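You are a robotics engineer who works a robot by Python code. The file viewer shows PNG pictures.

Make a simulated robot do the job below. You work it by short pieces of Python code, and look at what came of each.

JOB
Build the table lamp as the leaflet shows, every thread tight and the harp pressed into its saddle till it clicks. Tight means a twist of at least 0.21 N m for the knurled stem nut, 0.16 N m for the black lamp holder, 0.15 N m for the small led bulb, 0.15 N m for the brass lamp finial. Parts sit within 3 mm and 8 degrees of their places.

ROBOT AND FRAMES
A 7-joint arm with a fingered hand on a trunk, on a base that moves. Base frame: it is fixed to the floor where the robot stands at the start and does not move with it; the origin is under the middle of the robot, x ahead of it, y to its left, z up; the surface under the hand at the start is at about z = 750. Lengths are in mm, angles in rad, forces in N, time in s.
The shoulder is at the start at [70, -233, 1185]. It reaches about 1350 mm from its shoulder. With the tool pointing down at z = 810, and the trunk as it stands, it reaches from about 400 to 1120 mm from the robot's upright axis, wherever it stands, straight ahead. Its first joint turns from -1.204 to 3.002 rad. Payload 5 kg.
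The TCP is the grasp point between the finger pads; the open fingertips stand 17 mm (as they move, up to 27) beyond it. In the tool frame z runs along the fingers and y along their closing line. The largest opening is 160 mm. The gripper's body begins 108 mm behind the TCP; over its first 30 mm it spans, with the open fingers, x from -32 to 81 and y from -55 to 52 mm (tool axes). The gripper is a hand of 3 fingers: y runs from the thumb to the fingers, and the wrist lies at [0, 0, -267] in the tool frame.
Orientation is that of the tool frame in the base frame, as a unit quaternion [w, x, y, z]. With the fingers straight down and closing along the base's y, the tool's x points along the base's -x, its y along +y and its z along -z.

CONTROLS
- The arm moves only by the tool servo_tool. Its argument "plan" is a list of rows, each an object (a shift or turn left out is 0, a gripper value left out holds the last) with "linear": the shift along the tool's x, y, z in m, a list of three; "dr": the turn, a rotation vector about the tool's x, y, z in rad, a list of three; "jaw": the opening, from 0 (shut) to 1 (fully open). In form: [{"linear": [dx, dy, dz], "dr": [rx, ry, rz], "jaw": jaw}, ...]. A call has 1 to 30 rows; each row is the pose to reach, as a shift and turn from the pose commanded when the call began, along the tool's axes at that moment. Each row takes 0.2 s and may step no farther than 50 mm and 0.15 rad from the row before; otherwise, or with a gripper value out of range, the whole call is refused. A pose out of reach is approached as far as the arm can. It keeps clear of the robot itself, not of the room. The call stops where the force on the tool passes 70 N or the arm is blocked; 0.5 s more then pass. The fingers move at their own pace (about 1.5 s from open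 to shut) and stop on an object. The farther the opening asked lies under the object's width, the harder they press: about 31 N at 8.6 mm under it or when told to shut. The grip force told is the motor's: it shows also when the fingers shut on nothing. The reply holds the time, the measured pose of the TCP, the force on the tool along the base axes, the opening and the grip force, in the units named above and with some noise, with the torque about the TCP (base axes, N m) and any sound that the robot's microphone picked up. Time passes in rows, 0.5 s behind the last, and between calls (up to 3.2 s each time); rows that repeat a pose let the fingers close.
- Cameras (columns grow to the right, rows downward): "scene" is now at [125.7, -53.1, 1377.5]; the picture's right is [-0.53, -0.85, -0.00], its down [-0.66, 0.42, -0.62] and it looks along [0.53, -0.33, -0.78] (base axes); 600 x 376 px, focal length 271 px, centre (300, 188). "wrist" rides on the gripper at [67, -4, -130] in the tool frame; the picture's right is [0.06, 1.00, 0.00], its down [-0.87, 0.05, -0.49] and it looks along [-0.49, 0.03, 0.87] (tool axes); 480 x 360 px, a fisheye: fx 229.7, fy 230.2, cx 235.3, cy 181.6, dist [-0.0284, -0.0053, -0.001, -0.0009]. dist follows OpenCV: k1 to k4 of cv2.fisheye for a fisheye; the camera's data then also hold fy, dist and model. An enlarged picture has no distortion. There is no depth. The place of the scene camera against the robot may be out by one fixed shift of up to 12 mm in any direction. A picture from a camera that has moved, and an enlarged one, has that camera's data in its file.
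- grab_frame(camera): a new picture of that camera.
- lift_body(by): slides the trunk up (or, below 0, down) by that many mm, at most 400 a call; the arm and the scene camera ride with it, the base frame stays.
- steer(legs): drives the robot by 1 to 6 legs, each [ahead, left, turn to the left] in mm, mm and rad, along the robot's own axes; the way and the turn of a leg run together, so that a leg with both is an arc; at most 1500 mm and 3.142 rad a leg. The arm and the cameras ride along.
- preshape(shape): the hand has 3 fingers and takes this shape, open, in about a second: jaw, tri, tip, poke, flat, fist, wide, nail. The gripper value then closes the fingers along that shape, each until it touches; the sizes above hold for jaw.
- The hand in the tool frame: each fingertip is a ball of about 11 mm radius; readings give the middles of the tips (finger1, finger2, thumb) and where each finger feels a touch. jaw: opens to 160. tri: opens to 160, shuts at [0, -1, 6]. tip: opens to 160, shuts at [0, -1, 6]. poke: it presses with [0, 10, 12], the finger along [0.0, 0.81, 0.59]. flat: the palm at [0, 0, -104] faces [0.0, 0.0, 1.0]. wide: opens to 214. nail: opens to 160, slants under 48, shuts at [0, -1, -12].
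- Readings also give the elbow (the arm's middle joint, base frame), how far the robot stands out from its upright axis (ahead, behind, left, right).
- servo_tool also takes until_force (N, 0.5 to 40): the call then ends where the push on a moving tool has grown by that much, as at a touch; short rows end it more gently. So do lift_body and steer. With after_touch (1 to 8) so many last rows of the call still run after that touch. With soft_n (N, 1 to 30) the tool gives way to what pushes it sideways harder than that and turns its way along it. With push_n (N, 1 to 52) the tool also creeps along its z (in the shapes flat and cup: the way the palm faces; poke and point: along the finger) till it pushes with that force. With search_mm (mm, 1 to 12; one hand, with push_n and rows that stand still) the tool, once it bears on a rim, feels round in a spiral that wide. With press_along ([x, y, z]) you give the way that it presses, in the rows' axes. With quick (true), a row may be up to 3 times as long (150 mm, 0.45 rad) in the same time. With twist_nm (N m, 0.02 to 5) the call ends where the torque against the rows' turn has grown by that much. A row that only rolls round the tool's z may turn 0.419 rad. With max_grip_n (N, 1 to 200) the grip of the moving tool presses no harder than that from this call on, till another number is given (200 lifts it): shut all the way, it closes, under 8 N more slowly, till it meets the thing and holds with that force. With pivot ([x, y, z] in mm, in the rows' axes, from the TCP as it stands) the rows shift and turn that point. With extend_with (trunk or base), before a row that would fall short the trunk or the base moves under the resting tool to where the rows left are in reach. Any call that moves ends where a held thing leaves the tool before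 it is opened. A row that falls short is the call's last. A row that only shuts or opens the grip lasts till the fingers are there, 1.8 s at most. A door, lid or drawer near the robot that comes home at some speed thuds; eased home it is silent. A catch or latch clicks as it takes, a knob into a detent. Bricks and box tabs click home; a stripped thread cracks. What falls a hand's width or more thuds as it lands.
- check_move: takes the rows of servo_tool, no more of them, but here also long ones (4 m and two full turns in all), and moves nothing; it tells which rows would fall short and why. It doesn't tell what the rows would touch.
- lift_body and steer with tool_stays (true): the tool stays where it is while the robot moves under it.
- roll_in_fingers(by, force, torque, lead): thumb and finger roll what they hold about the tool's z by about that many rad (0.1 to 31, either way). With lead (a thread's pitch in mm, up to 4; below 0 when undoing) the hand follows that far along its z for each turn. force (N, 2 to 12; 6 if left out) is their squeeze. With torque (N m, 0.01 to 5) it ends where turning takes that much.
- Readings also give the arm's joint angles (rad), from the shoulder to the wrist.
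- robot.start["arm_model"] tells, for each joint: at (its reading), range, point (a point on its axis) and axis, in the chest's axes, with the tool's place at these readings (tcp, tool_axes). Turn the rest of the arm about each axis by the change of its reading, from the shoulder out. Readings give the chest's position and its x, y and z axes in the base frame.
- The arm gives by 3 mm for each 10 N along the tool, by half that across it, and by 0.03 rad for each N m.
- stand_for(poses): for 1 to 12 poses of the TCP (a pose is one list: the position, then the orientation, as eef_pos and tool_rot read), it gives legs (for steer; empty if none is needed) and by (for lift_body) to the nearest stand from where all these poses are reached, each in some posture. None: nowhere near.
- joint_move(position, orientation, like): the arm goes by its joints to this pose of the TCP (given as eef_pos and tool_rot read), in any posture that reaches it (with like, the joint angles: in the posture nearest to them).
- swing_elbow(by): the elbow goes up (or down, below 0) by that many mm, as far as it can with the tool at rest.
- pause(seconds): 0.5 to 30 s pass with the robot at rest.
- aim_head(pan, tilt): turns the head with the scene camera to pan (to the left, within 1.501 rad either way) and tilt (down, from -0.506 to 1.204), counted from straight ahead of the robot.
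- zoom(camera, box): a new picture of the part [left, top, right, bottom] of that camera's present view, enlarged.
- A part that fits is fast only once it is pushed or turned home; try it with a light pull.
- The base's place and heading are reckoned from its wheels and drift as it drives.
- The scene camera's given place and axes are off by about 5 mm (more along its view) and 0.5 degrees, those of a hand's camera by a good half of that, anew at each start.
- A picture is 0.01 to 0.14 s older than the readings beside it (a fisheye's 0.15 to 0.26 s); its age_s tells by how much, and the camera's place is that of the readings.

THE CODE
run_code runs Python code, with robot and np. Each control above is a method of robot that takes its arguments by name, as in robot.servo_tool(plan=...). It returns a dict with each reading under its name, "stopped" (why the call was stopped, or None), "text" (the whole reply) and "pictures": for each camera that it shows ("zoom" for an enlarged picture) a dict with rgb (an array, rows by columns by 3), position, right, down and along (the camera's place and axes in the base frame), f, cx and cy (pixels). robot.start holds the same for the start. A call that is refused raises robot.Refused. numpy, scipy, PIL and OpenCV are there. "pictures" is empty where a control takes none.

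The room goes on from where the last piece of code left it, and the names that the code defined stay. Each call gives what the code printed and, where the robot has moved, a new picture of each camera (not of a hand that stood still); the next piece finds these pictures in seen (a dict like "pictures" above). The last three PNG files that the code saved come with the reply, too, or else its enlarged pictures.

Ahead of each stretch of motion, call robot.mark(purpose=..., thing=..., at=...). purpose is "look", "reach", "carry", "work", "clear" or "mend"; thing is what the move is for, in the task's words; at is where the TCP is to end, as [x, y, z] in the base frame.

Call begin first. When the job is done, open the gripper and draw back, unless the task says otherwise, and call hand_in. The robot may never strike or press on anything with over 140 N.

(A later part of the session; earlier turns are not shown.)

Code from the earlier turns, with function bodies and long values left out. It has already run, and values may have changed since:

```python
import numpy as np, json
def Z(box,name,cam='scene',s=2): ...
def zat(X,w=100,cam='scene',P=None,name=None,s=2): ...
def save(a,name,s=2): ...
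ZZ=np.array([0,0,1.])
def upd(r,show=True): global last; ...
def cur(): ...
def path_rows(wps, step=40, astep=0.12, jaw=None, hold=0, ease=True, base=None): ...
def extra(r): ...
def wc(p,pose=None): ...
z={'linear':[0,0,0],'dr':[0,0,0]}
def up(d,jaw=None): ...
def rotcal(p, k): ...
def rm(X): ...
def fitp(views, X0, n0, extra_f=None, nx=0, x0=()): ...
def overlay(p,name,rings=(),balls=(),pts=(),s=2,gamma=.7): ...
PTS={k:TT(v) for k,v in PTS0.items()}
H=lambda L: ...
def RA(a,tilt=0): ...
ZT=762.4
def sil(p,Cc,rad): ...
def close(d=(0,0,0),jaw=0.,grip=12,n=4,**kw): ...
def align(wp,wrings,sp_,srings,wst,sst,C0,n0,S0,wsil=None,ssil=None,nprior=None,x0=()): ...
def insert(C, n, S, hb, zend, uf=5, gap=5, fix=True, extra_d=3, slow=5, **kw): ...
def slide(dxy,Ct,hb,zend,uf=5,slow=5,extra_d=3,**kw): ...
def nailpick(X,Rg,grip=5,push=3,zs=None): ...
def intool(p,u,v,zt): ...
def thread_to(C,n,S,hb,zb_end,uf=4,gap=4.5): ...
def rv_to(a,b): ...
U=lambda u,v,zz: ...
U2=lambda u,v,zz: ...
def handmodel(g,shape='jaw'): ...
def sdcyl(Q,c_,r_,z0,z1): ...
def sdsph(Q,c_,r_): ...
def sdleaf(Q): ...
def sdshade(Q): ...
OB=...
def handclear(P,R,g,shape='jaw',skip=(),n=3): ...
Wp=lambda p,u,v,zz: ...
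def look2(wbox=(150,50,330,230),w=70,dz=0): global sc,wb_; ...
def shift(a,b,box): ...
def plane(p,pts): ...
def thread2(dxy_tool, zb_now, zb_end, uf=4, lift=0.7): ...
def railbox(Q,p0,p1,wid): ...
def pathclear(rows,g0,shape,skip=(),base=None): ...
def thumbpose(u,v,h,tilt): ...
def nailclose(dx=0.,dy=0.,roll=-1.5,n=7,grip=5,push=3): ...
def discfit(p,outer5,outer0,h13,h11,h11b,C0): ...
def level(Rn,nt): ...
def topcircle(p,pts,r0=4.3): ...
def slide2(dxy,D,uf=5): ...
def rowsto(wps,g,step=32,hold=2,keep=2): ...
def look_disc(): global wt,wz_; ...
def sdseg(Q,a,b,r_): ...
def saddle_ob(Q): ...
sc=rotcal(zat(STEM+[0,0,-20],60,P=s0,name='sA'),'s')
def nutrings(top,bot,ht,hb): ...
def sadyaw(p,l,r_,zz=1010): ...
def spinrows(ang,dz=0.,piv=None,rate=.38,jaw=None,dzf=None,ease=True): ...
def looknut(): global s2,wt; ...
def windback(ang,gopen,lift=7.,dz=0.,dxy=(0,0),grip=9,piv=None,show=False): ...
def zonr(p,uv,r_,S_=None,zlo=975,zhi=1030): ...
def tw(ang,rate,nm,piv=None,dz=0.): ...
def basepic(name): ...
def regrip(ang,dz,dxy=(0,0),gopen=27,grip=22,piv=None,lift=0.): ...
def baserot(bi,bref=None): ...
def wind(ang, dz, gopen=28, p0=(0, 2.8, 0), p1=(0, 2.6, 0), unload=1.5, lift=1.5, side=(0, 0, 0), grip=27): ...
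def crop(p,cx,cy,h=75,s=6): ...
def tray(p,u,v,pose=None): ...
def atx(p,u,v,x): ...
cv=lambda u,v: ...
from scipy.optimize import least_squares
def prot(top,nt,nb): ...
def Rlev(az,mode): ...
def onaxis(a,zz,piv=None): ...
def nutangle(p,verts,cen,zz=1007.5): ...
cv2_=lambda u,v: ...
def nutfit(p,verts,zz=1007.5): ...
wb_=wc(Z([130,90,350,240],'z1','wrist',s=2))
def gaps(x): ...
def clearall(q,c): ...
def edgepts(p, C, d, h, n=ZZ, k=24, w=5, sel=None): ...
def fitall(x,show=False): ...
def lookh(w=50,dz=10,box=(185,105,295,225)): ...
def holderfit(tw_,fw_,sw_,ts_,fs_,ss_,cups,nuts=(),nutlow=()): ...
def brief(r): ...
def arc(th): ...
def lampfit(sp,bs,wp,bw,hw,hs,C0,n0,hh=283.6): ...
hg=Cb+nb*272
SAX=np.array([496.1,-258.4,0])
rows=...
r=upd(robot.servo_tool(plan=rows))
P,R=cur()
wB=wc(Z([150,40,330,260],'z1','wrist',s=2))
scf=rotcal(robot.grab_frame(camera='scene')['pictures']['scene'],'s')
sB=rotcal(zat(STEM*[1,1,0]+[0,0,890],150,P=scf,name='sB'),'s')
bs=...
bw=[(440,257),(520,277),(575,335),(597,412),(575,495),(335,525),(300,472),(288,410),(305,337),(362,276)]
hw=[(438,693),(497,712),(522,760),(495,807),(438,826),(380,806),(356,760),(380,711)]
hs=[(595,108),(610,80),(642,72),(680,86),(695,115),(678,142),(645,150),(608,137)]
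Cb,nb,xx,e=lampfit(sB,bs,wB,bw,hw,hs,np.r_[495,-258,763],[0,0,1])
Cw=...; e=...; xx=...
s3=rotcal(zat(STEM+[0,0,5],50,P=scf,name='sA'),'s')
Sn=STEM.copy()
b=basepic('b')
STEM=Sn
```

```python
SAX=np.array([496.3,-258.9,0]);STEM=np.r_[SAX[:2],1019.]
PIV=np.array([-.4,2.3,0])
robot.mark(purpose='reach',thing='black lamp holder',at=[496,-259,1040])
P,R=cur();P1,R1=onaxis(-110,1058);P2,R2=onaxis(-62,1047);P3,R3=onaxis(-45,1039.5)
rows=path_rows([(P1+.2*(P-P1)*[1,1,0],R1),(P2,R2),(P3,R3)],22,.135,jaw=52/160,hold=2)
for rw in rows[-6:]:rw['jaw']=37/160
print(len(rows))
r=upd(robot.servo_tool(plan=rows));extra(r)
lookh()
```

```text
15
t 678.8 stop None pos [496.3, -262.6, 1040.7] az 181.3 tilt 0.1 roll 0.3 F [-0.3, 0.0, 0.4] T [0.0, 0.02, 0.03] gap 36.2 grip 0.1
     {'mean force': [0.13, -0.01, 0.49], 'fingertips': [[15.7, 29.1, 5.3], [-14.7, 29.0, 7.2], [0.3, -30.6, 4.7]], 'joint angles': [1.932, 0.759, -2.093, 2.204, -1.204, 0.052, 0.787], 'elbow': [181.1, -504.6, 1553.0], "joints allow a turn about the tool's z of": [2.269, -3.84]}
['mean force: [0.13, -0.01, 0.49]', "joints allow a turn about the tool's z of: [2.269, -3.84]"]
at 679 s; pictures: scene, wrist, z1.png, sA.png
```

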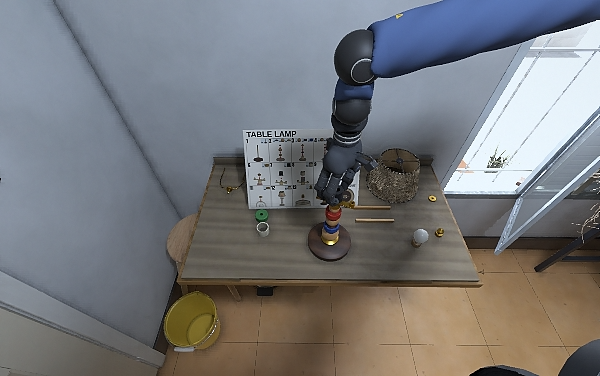

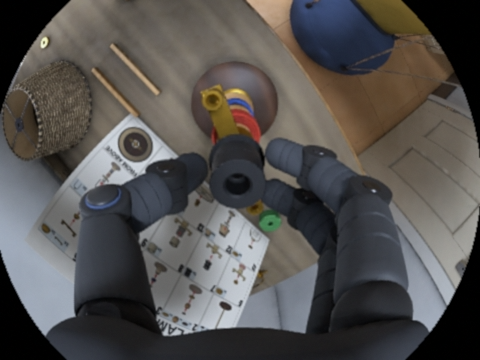

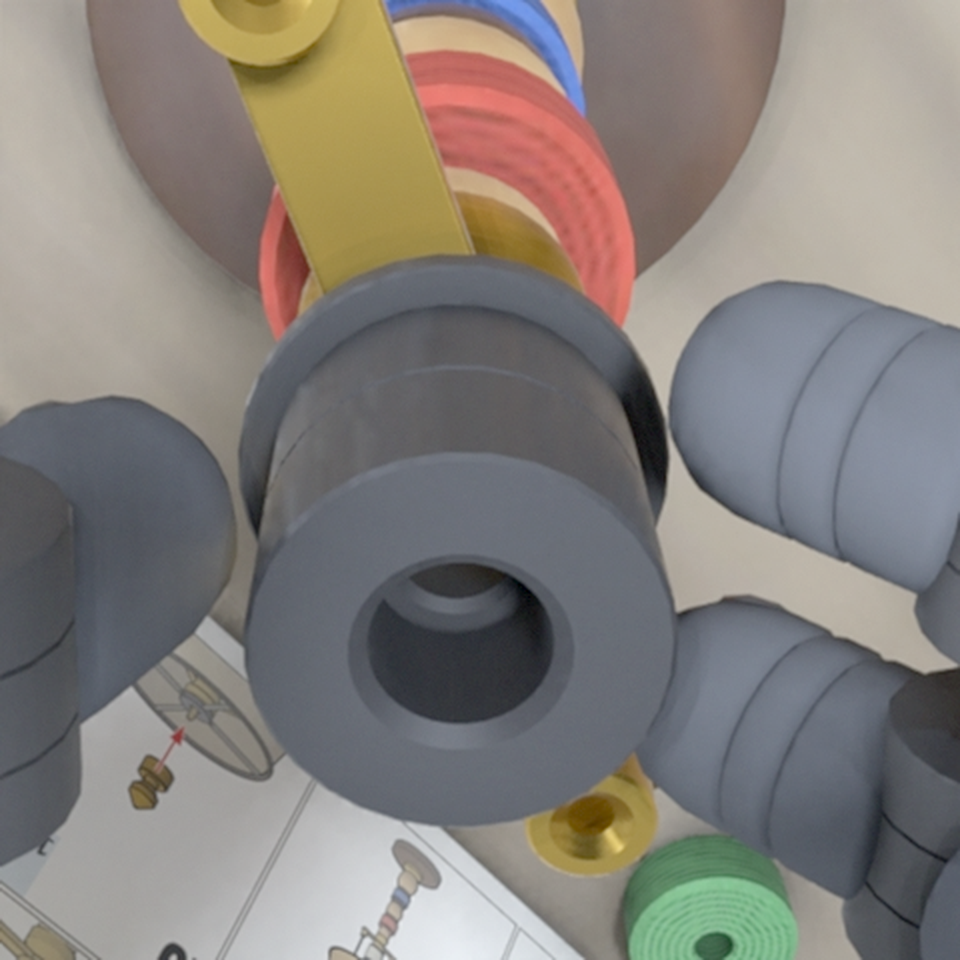

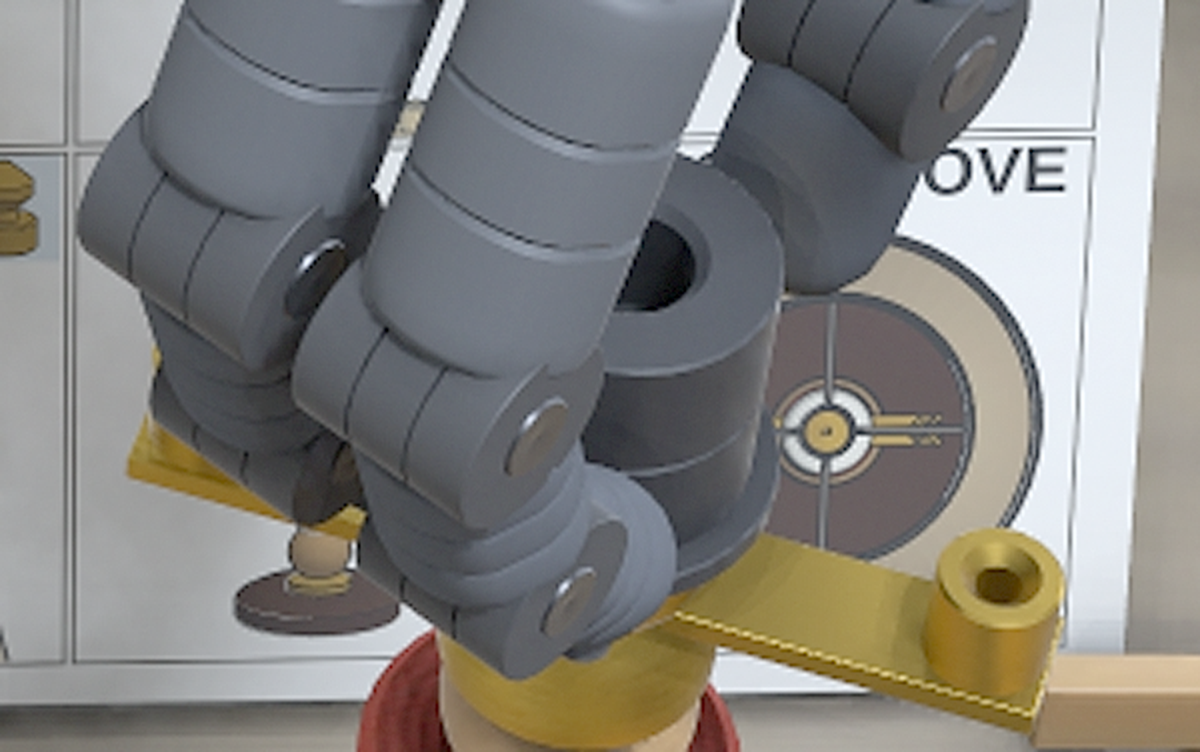

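```python
robot.mark(purpose='work',thing='black lamp holder',at=[496,-262,1040])
r=close((-.7,-.3,0),grip=31,n=4);extra(r)
PIV=np.array([0,2.3,0])
r=tw(.385,.035,.30,piv=PIV,dz=.6);extra(r)
lookh()
print('saddle',sadyaw(sc,(216,345),(1000,578)))
```

```text
t 680.0 stop None pos [497.5, -262.2, 1038.6] az 181.1 tilt 0.1 roll 0.5 F [0.4, -1.8, -0.6] T [-0.03, 0.01, 0.01] gap 25.9 grip 21.8
     {'mean force': [-0.35, 0.14, 0.16], 'fingertips': [[15.0, 22.4, 5.8], [-15.2, 23.1, 5.7], [-0.5, -24.6, 4.8]], 'touch': [[11.2, 14.9, 6.6], [-10.0, 16.6, 6.9], [1.3, -14.5, 4.4]], 'joint angles': [1.932, 0.759, -2.093, 2.203, -1.204, 0.052, 0.787], 'elbow': [181.7, -506.3, 1550.1], "joints allow a turn about the tool's z of": [2.269, -3.84]}
['mean force: [-0.35, 0.14, 0.16]', 'touch: [[11.2, 14.9, 6.6], [-10.0, 16.6, 6.9], [1.3, -14.5, 4.4]]', "joints allow a turn about the tool's z of: [2.269, -3.84]"]
t 684.8 a -64.9 pos [495.5, -260.7, 1038.0] T [0.0, -0.04, 0.2] F [-1.3, -0.3, 0.1] grip 31.1 gap 25.9 stopped in row 11: the torque grew by the amount asked; the commanded pose is now the measured one
['touch: [[11.0, 15.2, 6.2], [-10.7, 15.8, 6.3], [-1.4, -15.0, 4.3]]', "joints allow a turn about the tool's z of: [1.92, -4.189]", 'stopped in row 11: the torque grew by the amount asked; the commanded pose is now the measured one']
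saddle (np.float64(-22.7), array([ 479.7,  178.7, 1010. ]), np.float64(96.7))
at 685 s; pictures: scene, wrist, z1.png, sA.png
```

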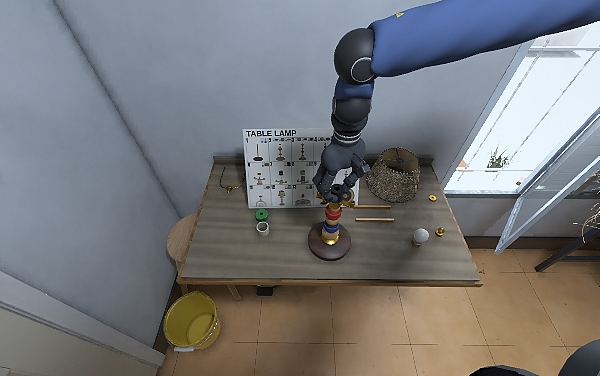

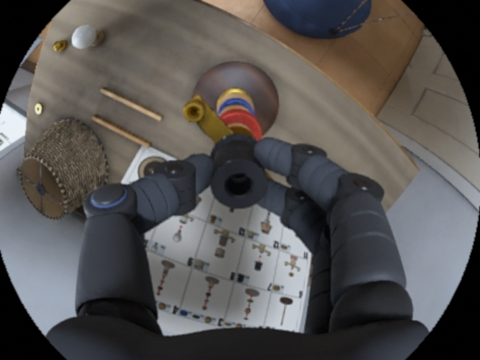

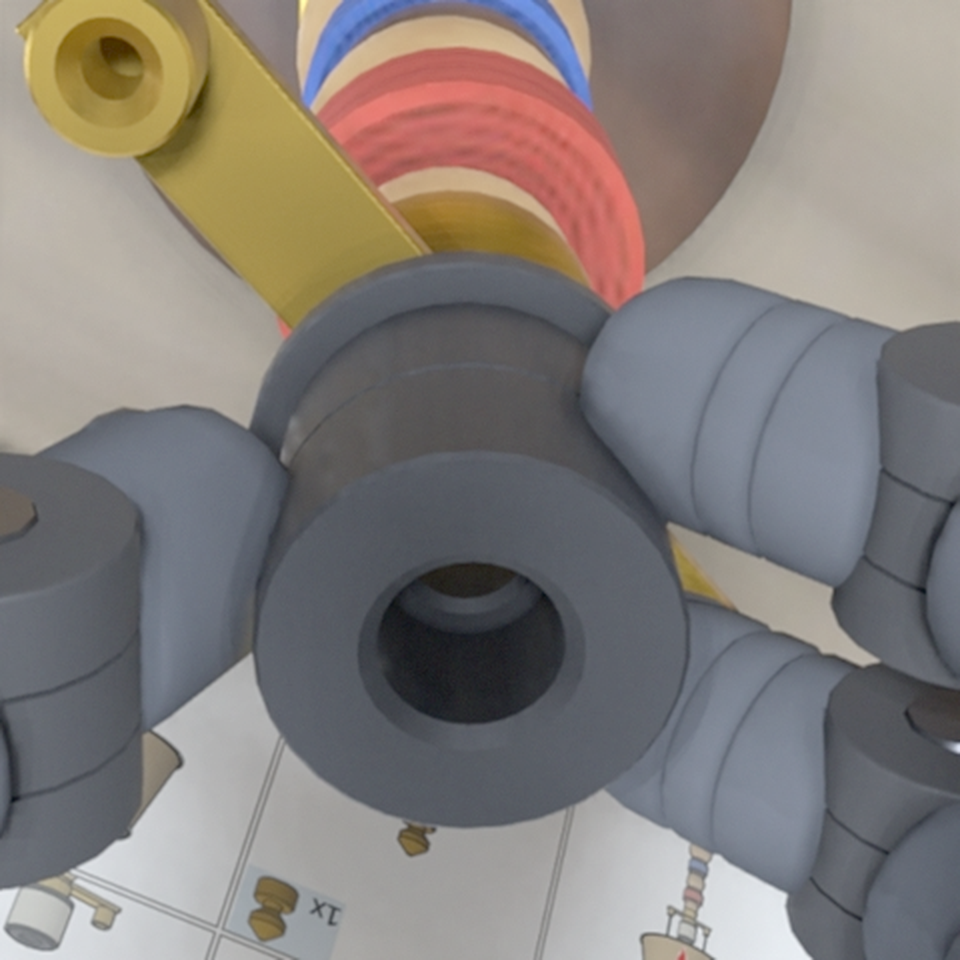

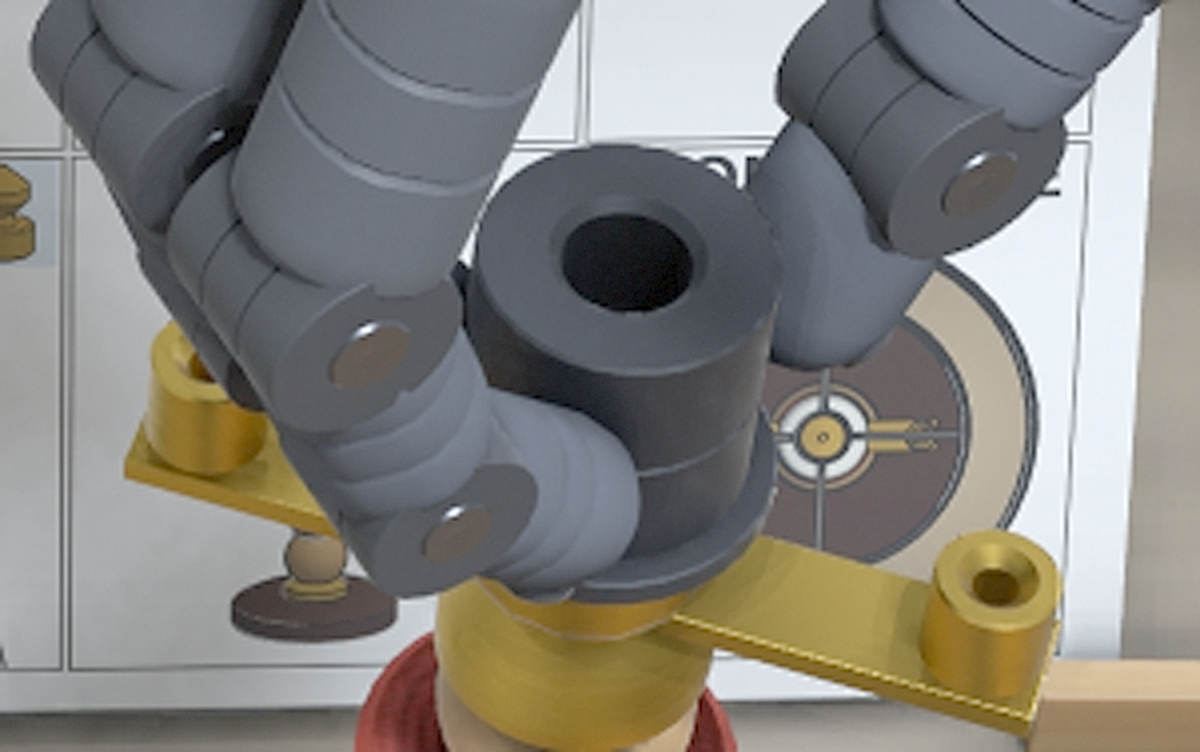

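```python
wprev=wb_
r=tw(.14,.02,.17,piv=PIV);extra(r)
lookh()
```

```text
t 685.9 a -66.1 pos [495.5, -260.8, 1037.9] T [0.06, -0.04, 0.24] F [-1.9, 0.4, 1.0] grip 31.3 gap 26.2 stopped in row 4: the torque grew by the amount asked; the commanded pose is now the measured one
['touch: [[11.0, 15.1, 5.5], [-11.1, 15.5, 6.2], [-1.8, -14.7, 4.6]]', "joints allow a turn about the tool's z of: [1.745, -4.189]", 'stopped in row 4: the torque grew by the amount asked; the commanded pose is now the measured one']
at 686 s; pictures: scene, wrist, z1.png, sA.png
```

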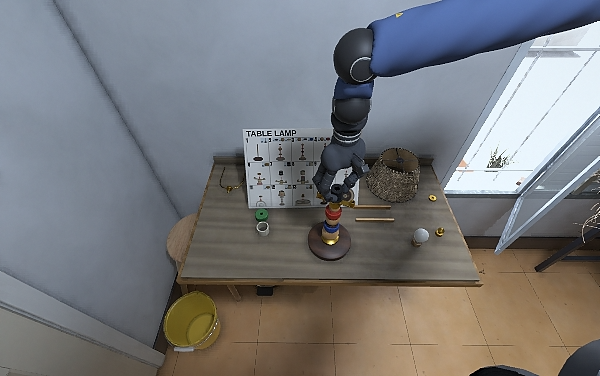

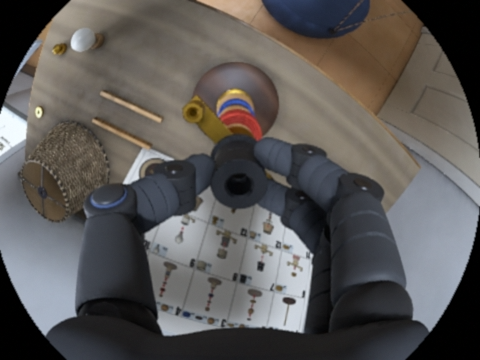

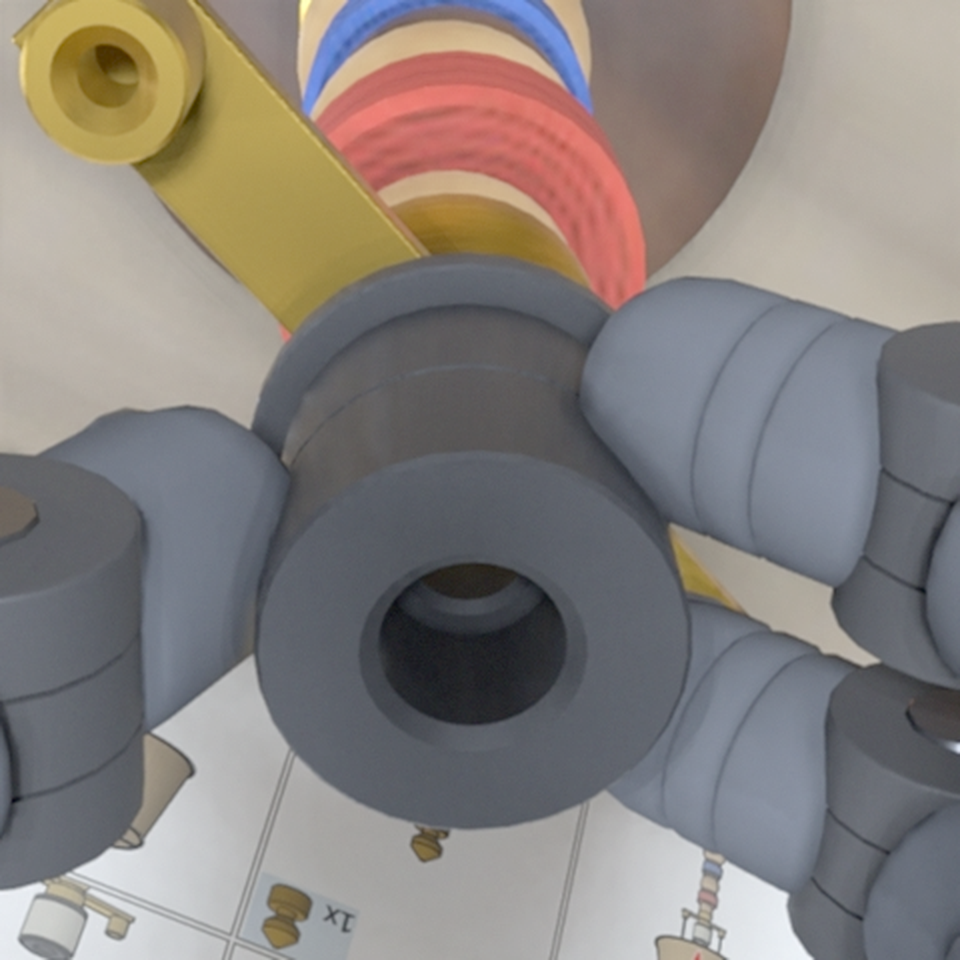

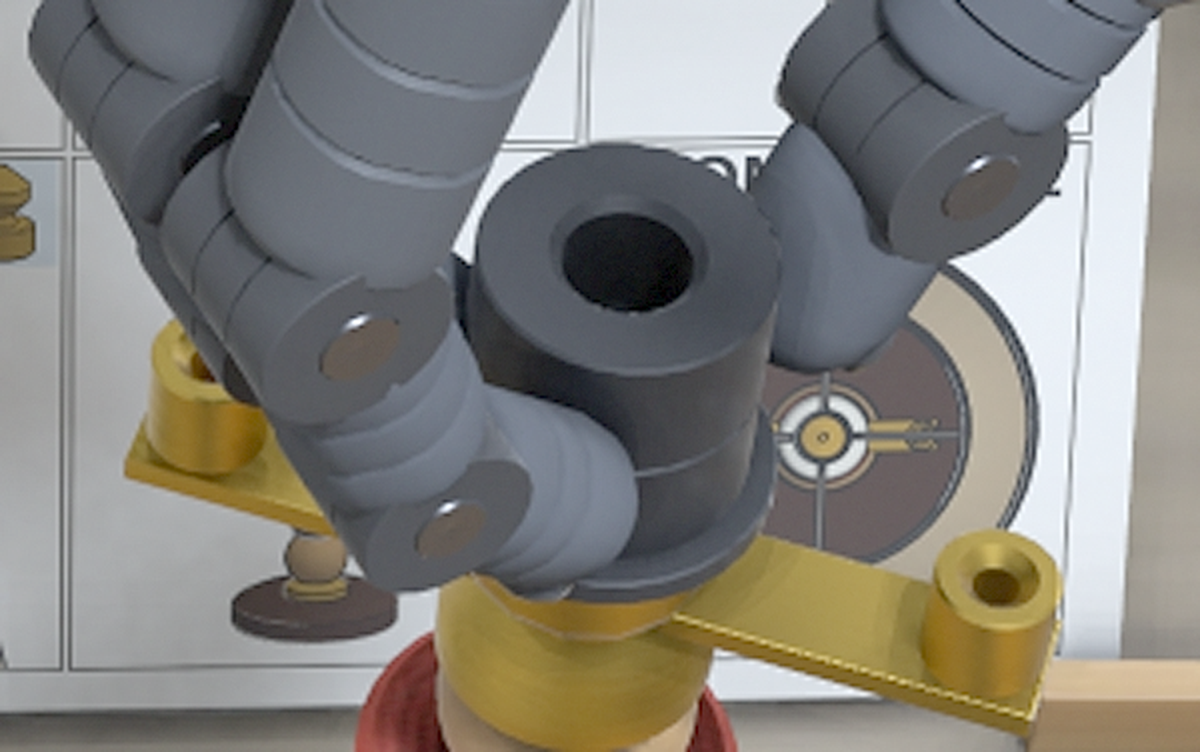

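```python
scf=rotcal(robot.grab_frame(camera='scene')['pictures']['scene'],'s')
sS=rotcal(zat(PTS['sleeve'],50,P=scf,name='sS'),'s')
p=Z([246,160,326,210],'lf1',s=2)
```

```text
at 686 s; pictures: sS.png, lf1.png
```

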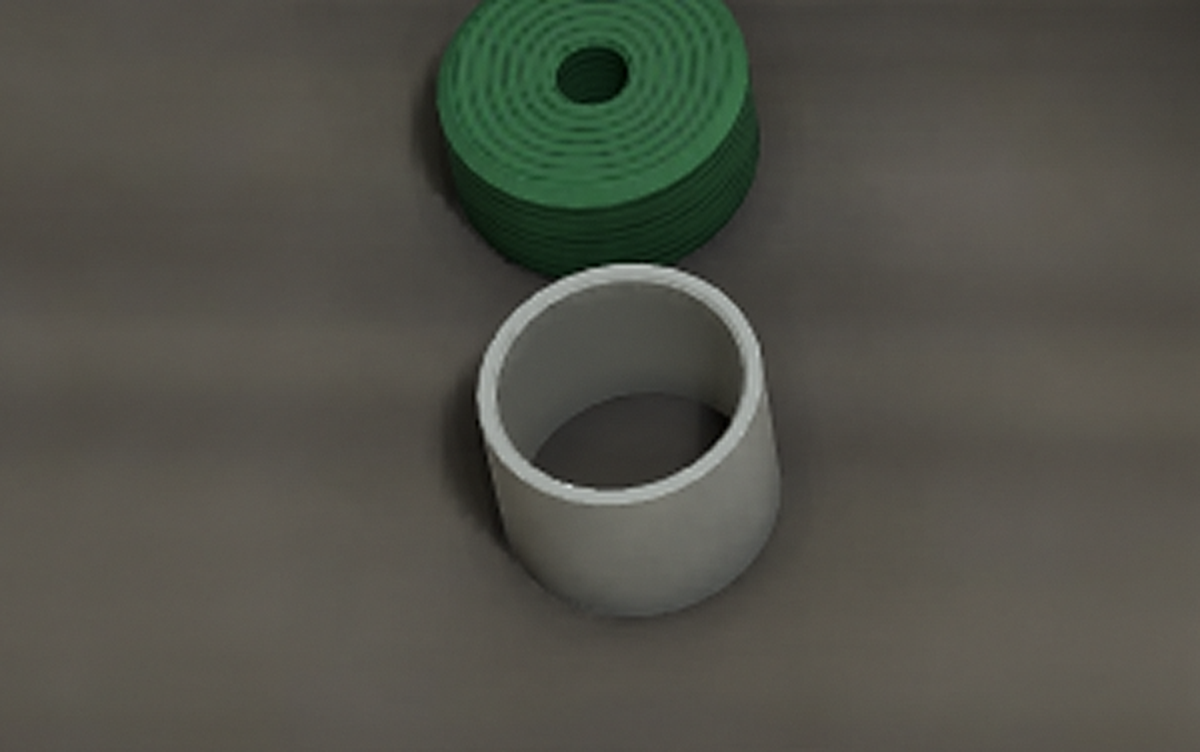

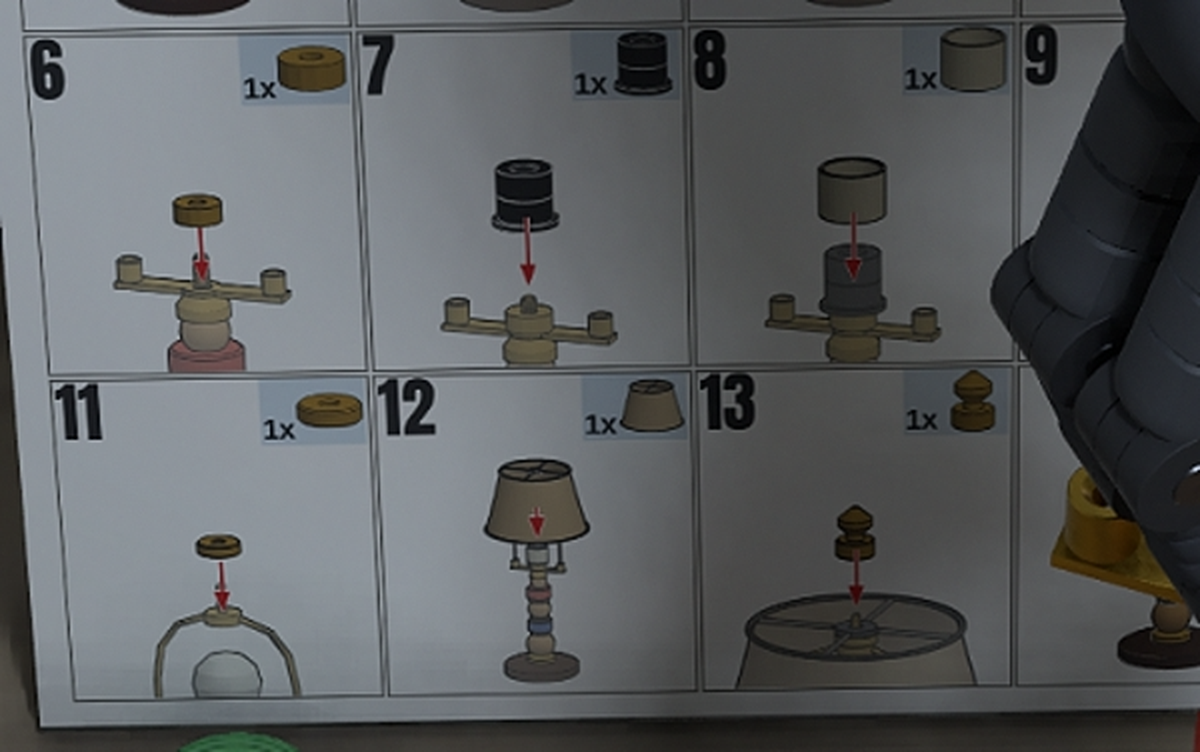

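```python
st=[(479,398),(497,327),(560,277),(635,263),(710,285),(755,335),(764,380),(740,445),(680,490),(610,505),(535,485),(490,440)]
Q=np.array([Wp(sS,*v,793.5) for v in st]);r_=least_squares(lambda x:np.hypot(*(Q[:,:2]-x[:2]).T)-x[2],[*Q[:,:2].mean(0),21]);print(r_.x);SL=np.r_[r_.x[:2],793.5]
P,R=cur()
robot.mark(purpose='clear',thing='black lamp holder',at=[float(v) for v in P+[0,0,40]])
r=upd(robot.servo_tool(plan=[dict(z,jaw=38/160),dict(up(12),jaw=44/160),dict(up(38),jaw=50/160)]));extra(r)
P,R=cur();assert P[2]>1068
Rh=RA(-80);Pg=np.r_[SL[:2],786]-Rh@[0,2.3,0]
robot.mark(purpose='reach',thing='white sleeve',at=[float(v) for v in Pg])
wps=[(P*.7+Pg*.3+[0,0,85],RA(-70)),(P*.25+Pg*.75+[0,0,150],RA(-76)),(Pg+[0,0,125]+(P-Pg)*[.03,.03,0],Rh),(Pg+[0,0,55],Rh)]
rows=rowsto(wps,60,step=42,hold=2,keep=0);print(len(rows),pathclear(rows,50,'jaw',('sleeve',)))
```

```text
[ 691.4  -123.95   21.08]
t 688.0 stop None pos [495.7, -260.8, 1076.9] az 159.7 tilt -0.3 roll -0.1 F [1.2, 0.4, -0.3] T [-0.02, 0.01, -0.03] gap 50.2 grip 0.0
     {'fingertips': [[15.5, 34.8, 5.9], [-15.3, 35.1, 6.7], [0.0, -36.4, 5.2]], 'joint angles': [1.969, 0.771, -2.037, 2.217, -1.264, 0.119, 1.171], 'elbow': [170.5, -502.2, 1568.0], "joints allow a turn about the tool's z of": [1.745, -4.189]}
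["joints allow a turn about the tool's z of: [1.745, -4.189]"]
13 [(40.8, 'lamp'), (46.8, 'lamp'), (42.3, 'saddle'), (45.7, 'saddle'), (64.1, 'saddle'), (75.0, 'saddle'), (85.5, 'saddle'), (99.6, 'saddle'), (90.6, 'green'), (62.6, 'green'), (52.8, 'green'), (52.8, 'green'), (52.8, 'green')]
at 688 s; pictures: scene, wrist
```

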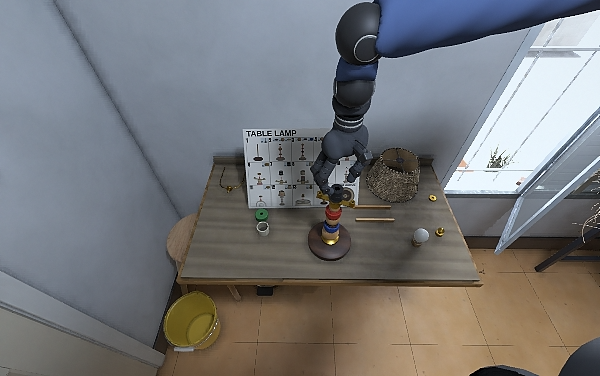

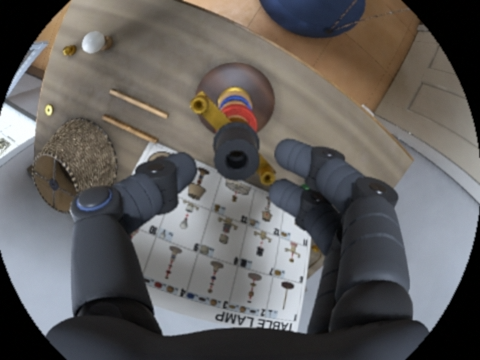

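```python
SU=rm(SAX)[:2];LTOP=1046.5
OB['lamp']=lambda Q:np.minimum(np.minimum(sdcyl(Q,SU,76,ZT,789),sdcyl(Q,SU,29,ZT,996)),sdcyl(Q,SU,23,ZT,LTOP))
OB['saddle']=lambda Q:sdcyl(Q,SU,57,992,1010)
wps=[(P*[.72,.72,1]+Pg*[.28,.28,0],RA(-70)),(P*[.35,.35,0]+Pg*[.65,.65,0]+[0,0,1025],RA(-76)),(Pg+[0,0,135]+(P-Pg)*[.04,.04,0],Rh),(Pg+[0,0,55],Rh)]
rows=rowsto(wps,60,step=42,hold=2,keep=0);pc=pathclear(rows,50,'jaw',('sleeve',));print(len(rows),pc)
assert min(p_[0] for p_ in pc)>10
r=upd(robot.servo_tool(plan=rows));extra(r)
wS=wc(Z([170,90,310,230],'z1','wrist',s=2))
```

```text
13 [(14.9, 'lamp'), (16.2, 'lamp'), (32.9, 'lamp'), (36.5, 'saddle'), (52.4, 'saddle'), (65.7, 'saddle'), (77.8, 'saddle'), (92.2, 'saddle'), (90.5, 'green'), (62.5, 'green'), (52.8, 'green'), (52.8, 'green'), (52.8, 'green')]
t 690.6 stop None pos [693.1, -126.4, 841.0] az 146.4 tilt 0.1 roll 0.1 F [0.4, -0.2, 0.1] T [0.02, -0.01, -0.01] gap 59.4 grip 0.1
     {'mean force': [0.16, 0.01, -0.29], 'fingertips': [[14.6, 39.7, 6.3], [-15.0, 40.0, 6.4], [-0.3, -42.1, 5.2]], 'joint angles': [1.595, 0.291, -2.079, 1.74, -1.07, -0.065, 1.433], 'elbow': [426.2, -386.6, 1409.6], "joints allow a turn about the tool's z of": [1.571, -4.538]}
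['mean force: [0.16, 0.01, -0.29]', "joints allow a turn about the tool's z of: [1.571, -4.538]"]
at 691 s; pictures: scene, wrist, z1.png
```

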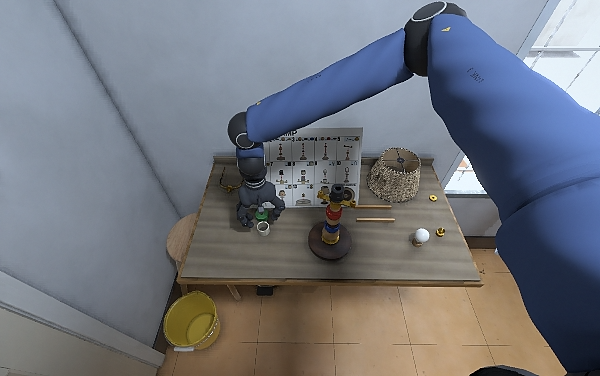

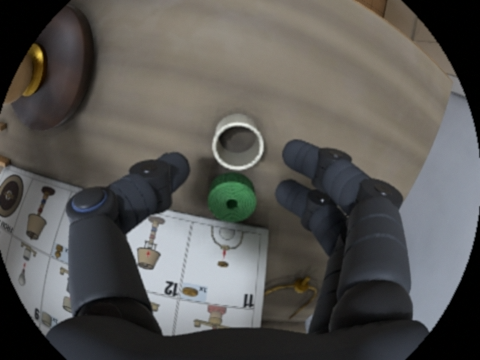

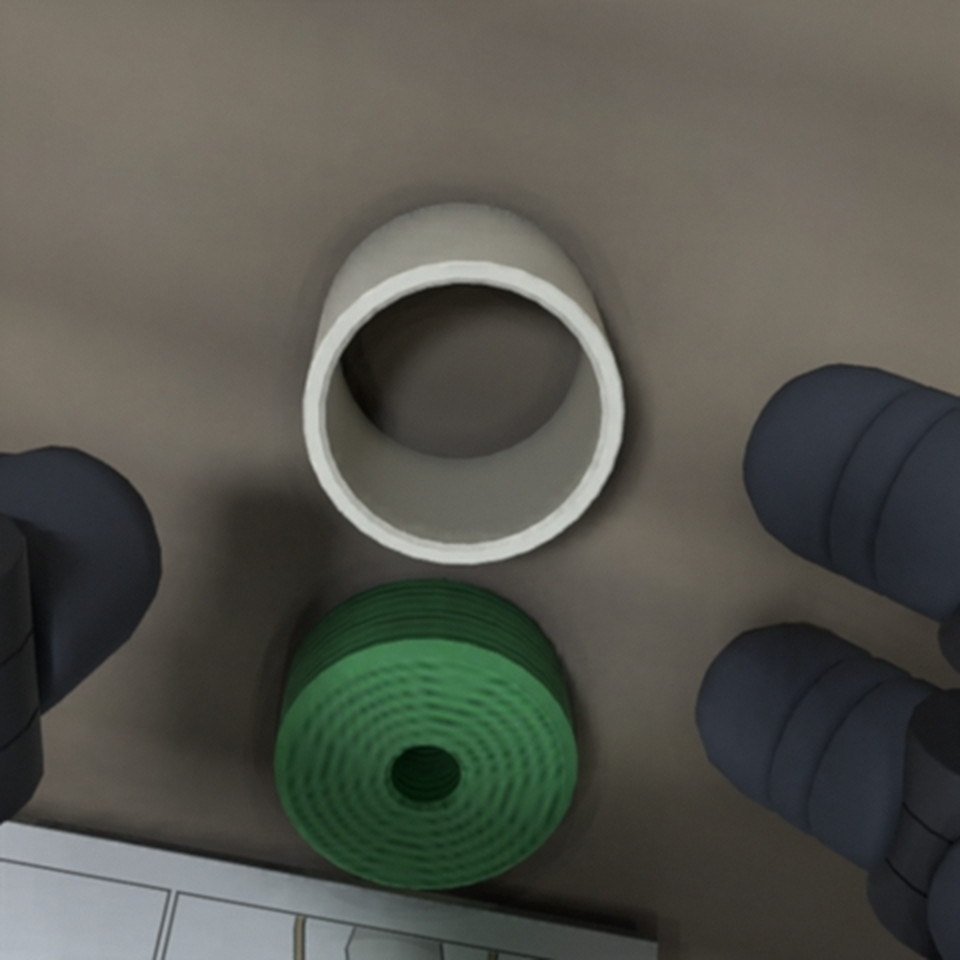

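```python
wh2=wc(Z([250,255,350,355],'zh','wrist',s=2));POSE_H2=cur();save(np.clip((wh2['rgb']/255.)**.6*280,0,255),'zh',2)
to=[(464,261),(545,283),(605,340),(625,412),(602,492),(540,548),(463,564),(385,545),(325,490),(303,412),(325,335),(385,280)]
ti=[(464,283),(535,303),(584,352),(600,412),(580,480),(530,527),(463,542),(395,525),(346,478),(327,412),(345,348),(395,301)]
bo=[(463,202),(520,215),(570,255),(405,215),(355,255)]
bi=[(462,458),(520,445),(570,400),(400,441),(355,395)]
P,R=cur()
C,n,xx,e=fitp([(wS,[(lambda x:x[0],lambda x:x[2],H(to)),(lambda x:x[1],lambda x:x[2],H(ti)),(lambda x:x[0],0,H(bo)),(lambda x:x[1],0,H(bi))])],np.r_[SL[:2],762.4],ZZ,nx=3,x0=(42,36,31),extra_f=lambda C,n,x:[(C[2]-762.4)*3,n[0]*500,n[1]*500]);print(C,xx,e,R.T@(C-P));SD=xx
Pg=np.r_[C[:2],786.5]-Rh@[-.5,2.0,0]
rows=path_rows([(Pg,Rh)],26,.12,jaw=50/160,hold=1);rows[0]['jaw']=56/160;rows[1]['jaw']=53/160
r=upd(robot.servo_tool(plan=rows));extra(r)
r=close(grip=10,n=4);extra(r)
wS1=wc(Z([185,115,295,225],'z1','wrist',s=2))
```

```text
[ 693.35 -123.62  762.4 ] [42.51 36.23 30.38] 2.05 [ 1.43  2.26 78.6 ]
t 691.8 stop None pos [690.6, -124.9, 787.3] az 146.0 tilt -0.1 roll 0.2 F [-0.3, -1.0, -0.2] T [-0.01, -0.01, -0.02] gap 49.0 grip 0.0
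     {'fingertips': [[15.3, 36.0, 7.1], [-14.3, 35.4, 6.0], [-0.3, -36.9, 4.7]], 'joint angles': [1.539, 0.274, -2.112, 1.688, -1.026, -0.094, 1.412], 'elbow': [433.2, -382.0, 1375.9], "joints allow a turn about the tool's z of": [1.745, -4.538]}
["joints allow a turn about the tool's z of: [1.745, -4.538]"]
t 693.6 stop None pos [690.5, -125.1, 787.4] az 146.0 tilt -0.1 roll 0.2 F [-0.2, 0.0, -0.5] T [-0.02, 0.03, -0.03] gap 33.6 grip 9.2
     {'mean force': [-0.15, 0.15, 0.11], 'fingertips': [[15.2, 26.5, 5.9], [-15.9, 27.3, 5.6], [0.5, -27.4, 4.7]], 'touch': [[11.2, 20.1, 6.0], [-11.0, 19.7, 6.1], [0.0, -19.1, 5.2]], 'joint angles': [1.539, 0.274, -2.112, 1.688, -1.026, -0.096, 1.412], 'elbow': [433.2, -382.0, 1375.9], "joints allow a turn about the tool's z of": [1.745, -4.538]}
['mean force: [-0.15, 0.15, 0.11]', 'touch: [[11.2, 20.1, 6.0], [-11.0, 19.7, 6.1], [0.0, -19.1, 5.2]]', "joints allow a turn about the tool's z of: [1.745, -4.538]"]
at 694 s; pictures: scene, wrist, zh.png, z1.png
```

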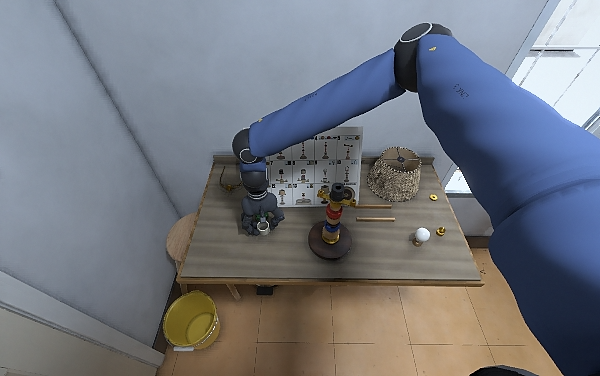

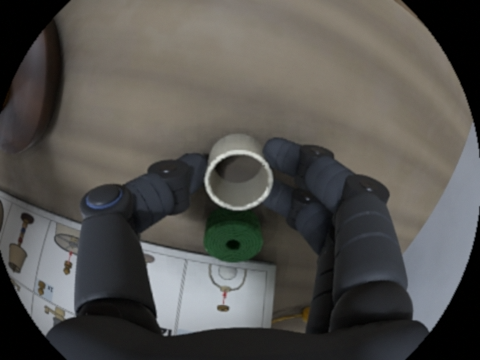

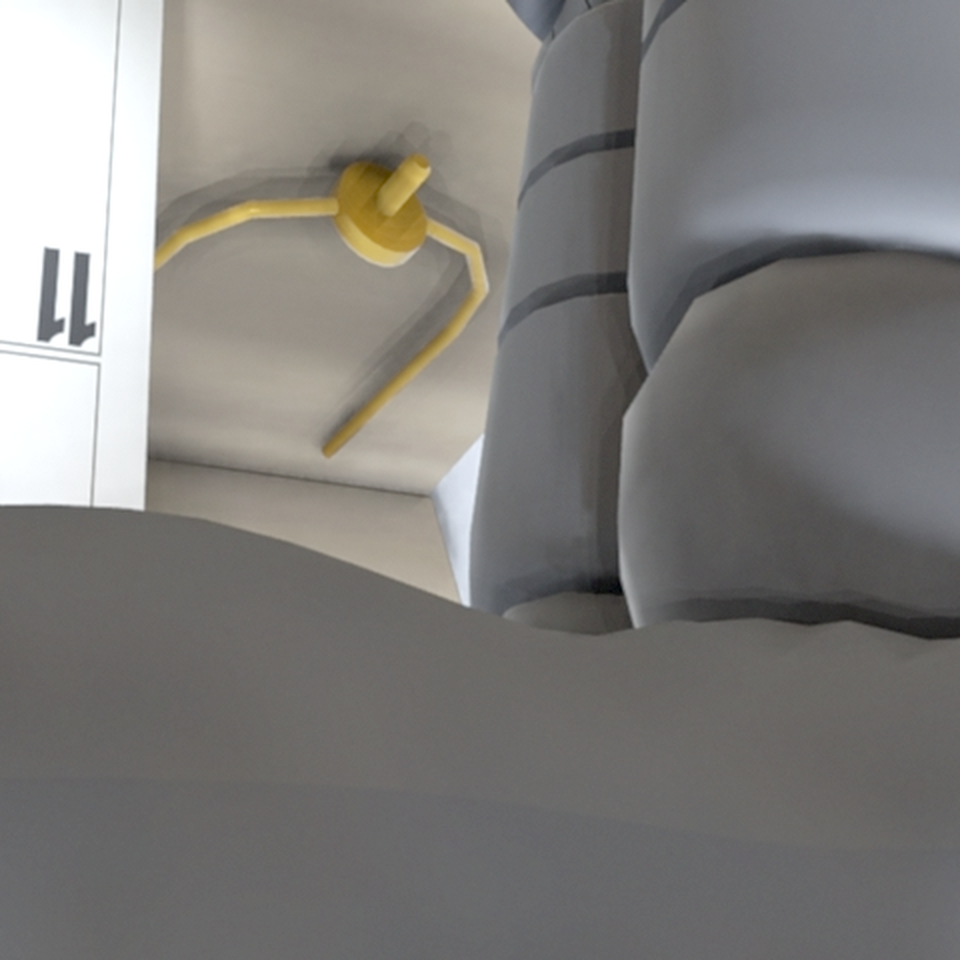

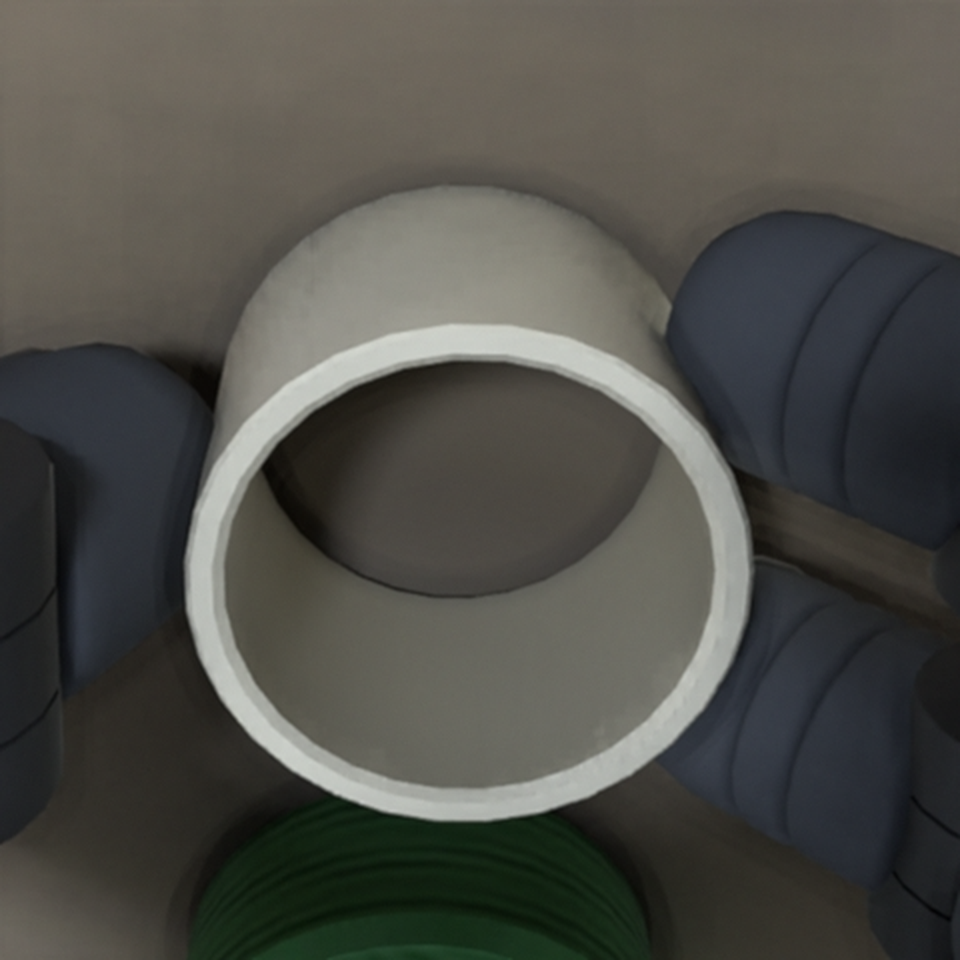

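```python
to=[(470,324),(600,350),(705,432),(752,580),(705,722),(600,797),(470,821),(335,795),(228,712),(186,570),(235,432),(340,352)]
ti=[(470,361),(585,386),(672,455),(714,580),(675,700),(585,767),(470,788),(350,764),(260,692),(224,570),(266,457),(355,386)]
bo=[(462,184),(560,203),(640,262),(360,205),(270,270)]
bi=[(465,597),(550,578),(625,520),(380,581),(300,525)]
P,R=cur()
def sleevefit(w,to,ti,bo,bi,C0,up_=True):
    return fitp([(w,[(42.5,30.4,H(to)),(36.2,30.4,H(ti)),(42.5,0,H(bo)),(36.2,0,H(bi))])],C0,ZZ,extra_f=(lambda C,n,x:[n[0]*500,n[1]*500]) if up_ else None)
C,n,xx,e=sleevefit(wS1,to,ti,bo,bi,np.r_[SL[:2],762.4]);St=R.T@(C-P);Sn_=R.T@ZZ;print(C,St,e)
OB.pop('sleeve',None)
Rs=level(RA(-66),Sn_);Ps=np.r_[SAX[:2],1046+9]-Rs@St
robot.mark(purpose='carry',thing='white sleeve',at=[float(v) for v in Ps-[0,0,44]])
wps=[(P+[0,0,45],R),(P+(Ps-P)*[.1,.1,.55],RA(-77)),(P+(Ps-P)*[.42,.42,.95],RA(-72)),(P+(Ps-P)*[.8,.8,1.05],RA(-68)),(Ps,Rs)]
rows=path_rows(wps,40,.12,hold=3);pc=pathclear(rows,34,'jaw');print(len(rows),pc)
r=upd(robot.servo_tool(plan=rows));extra(r)
lookh(50,35,(180,105,300,225))
```

```text
[ 691.82 -123.47  764.92] [-0.21  2.   22.48] 2.82
16 [(26.1, 'green'), (54.8, 'green'), (89.9, 'green'), (92.8, 'saddle'), (81.8, 'saddle'), (77.9, 'saddle'), (78.0, 'saddle'), (64.8, 'saddle'), (56.9, 'saddle'), (36.6, 'lamp'), (28.8, 'lamp'), (19.8, 'lamp'), (15.7, 'lamp'), (15.7, 'lamp'), (15.7, 'lamp'), (15.7, 'lamp')]
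t 697.3 stop None pos [494.8, -259.6, 1076.2] az 160.5 tilt -0.1 roll -0.0 F [0.6, -0.7, 0.3] T [0.0, 0.01, -0.03] gap 33.6 grip 10.5
     {'mean force': [0.02, -0.25, -0.39], 'fingertips': [[15.2, 26.5, 5.9], [-15.9, 27.3, 5.6], [0.5, -27.4, 4.7]], 'touch': [[11.6, 20.0, 6.0], [-11.2, 20.2, 5.4], [0.0, -18.8, 5.2]], 'joint angles': [1.99, 0.768, -2.044, 2.224, -1.26, 0.129, 1.164], 'elbow': [171.4, -502.9, 1567.0], "joints allow a turn about the tool's z of": [1.745, -4.189]}
['mean force: [0.02, -0.25, -0.39]', 'touch: [[11.6, 20.0, 6.0], [-11.2, 20.2, 5.4], [0.0, -18.8, 5.2]]', "joints allow a turn about the tool's z of: [1.745, -4.189]"]
at 697 s; pictures: scene, wrist, z1.png, sA.png
```

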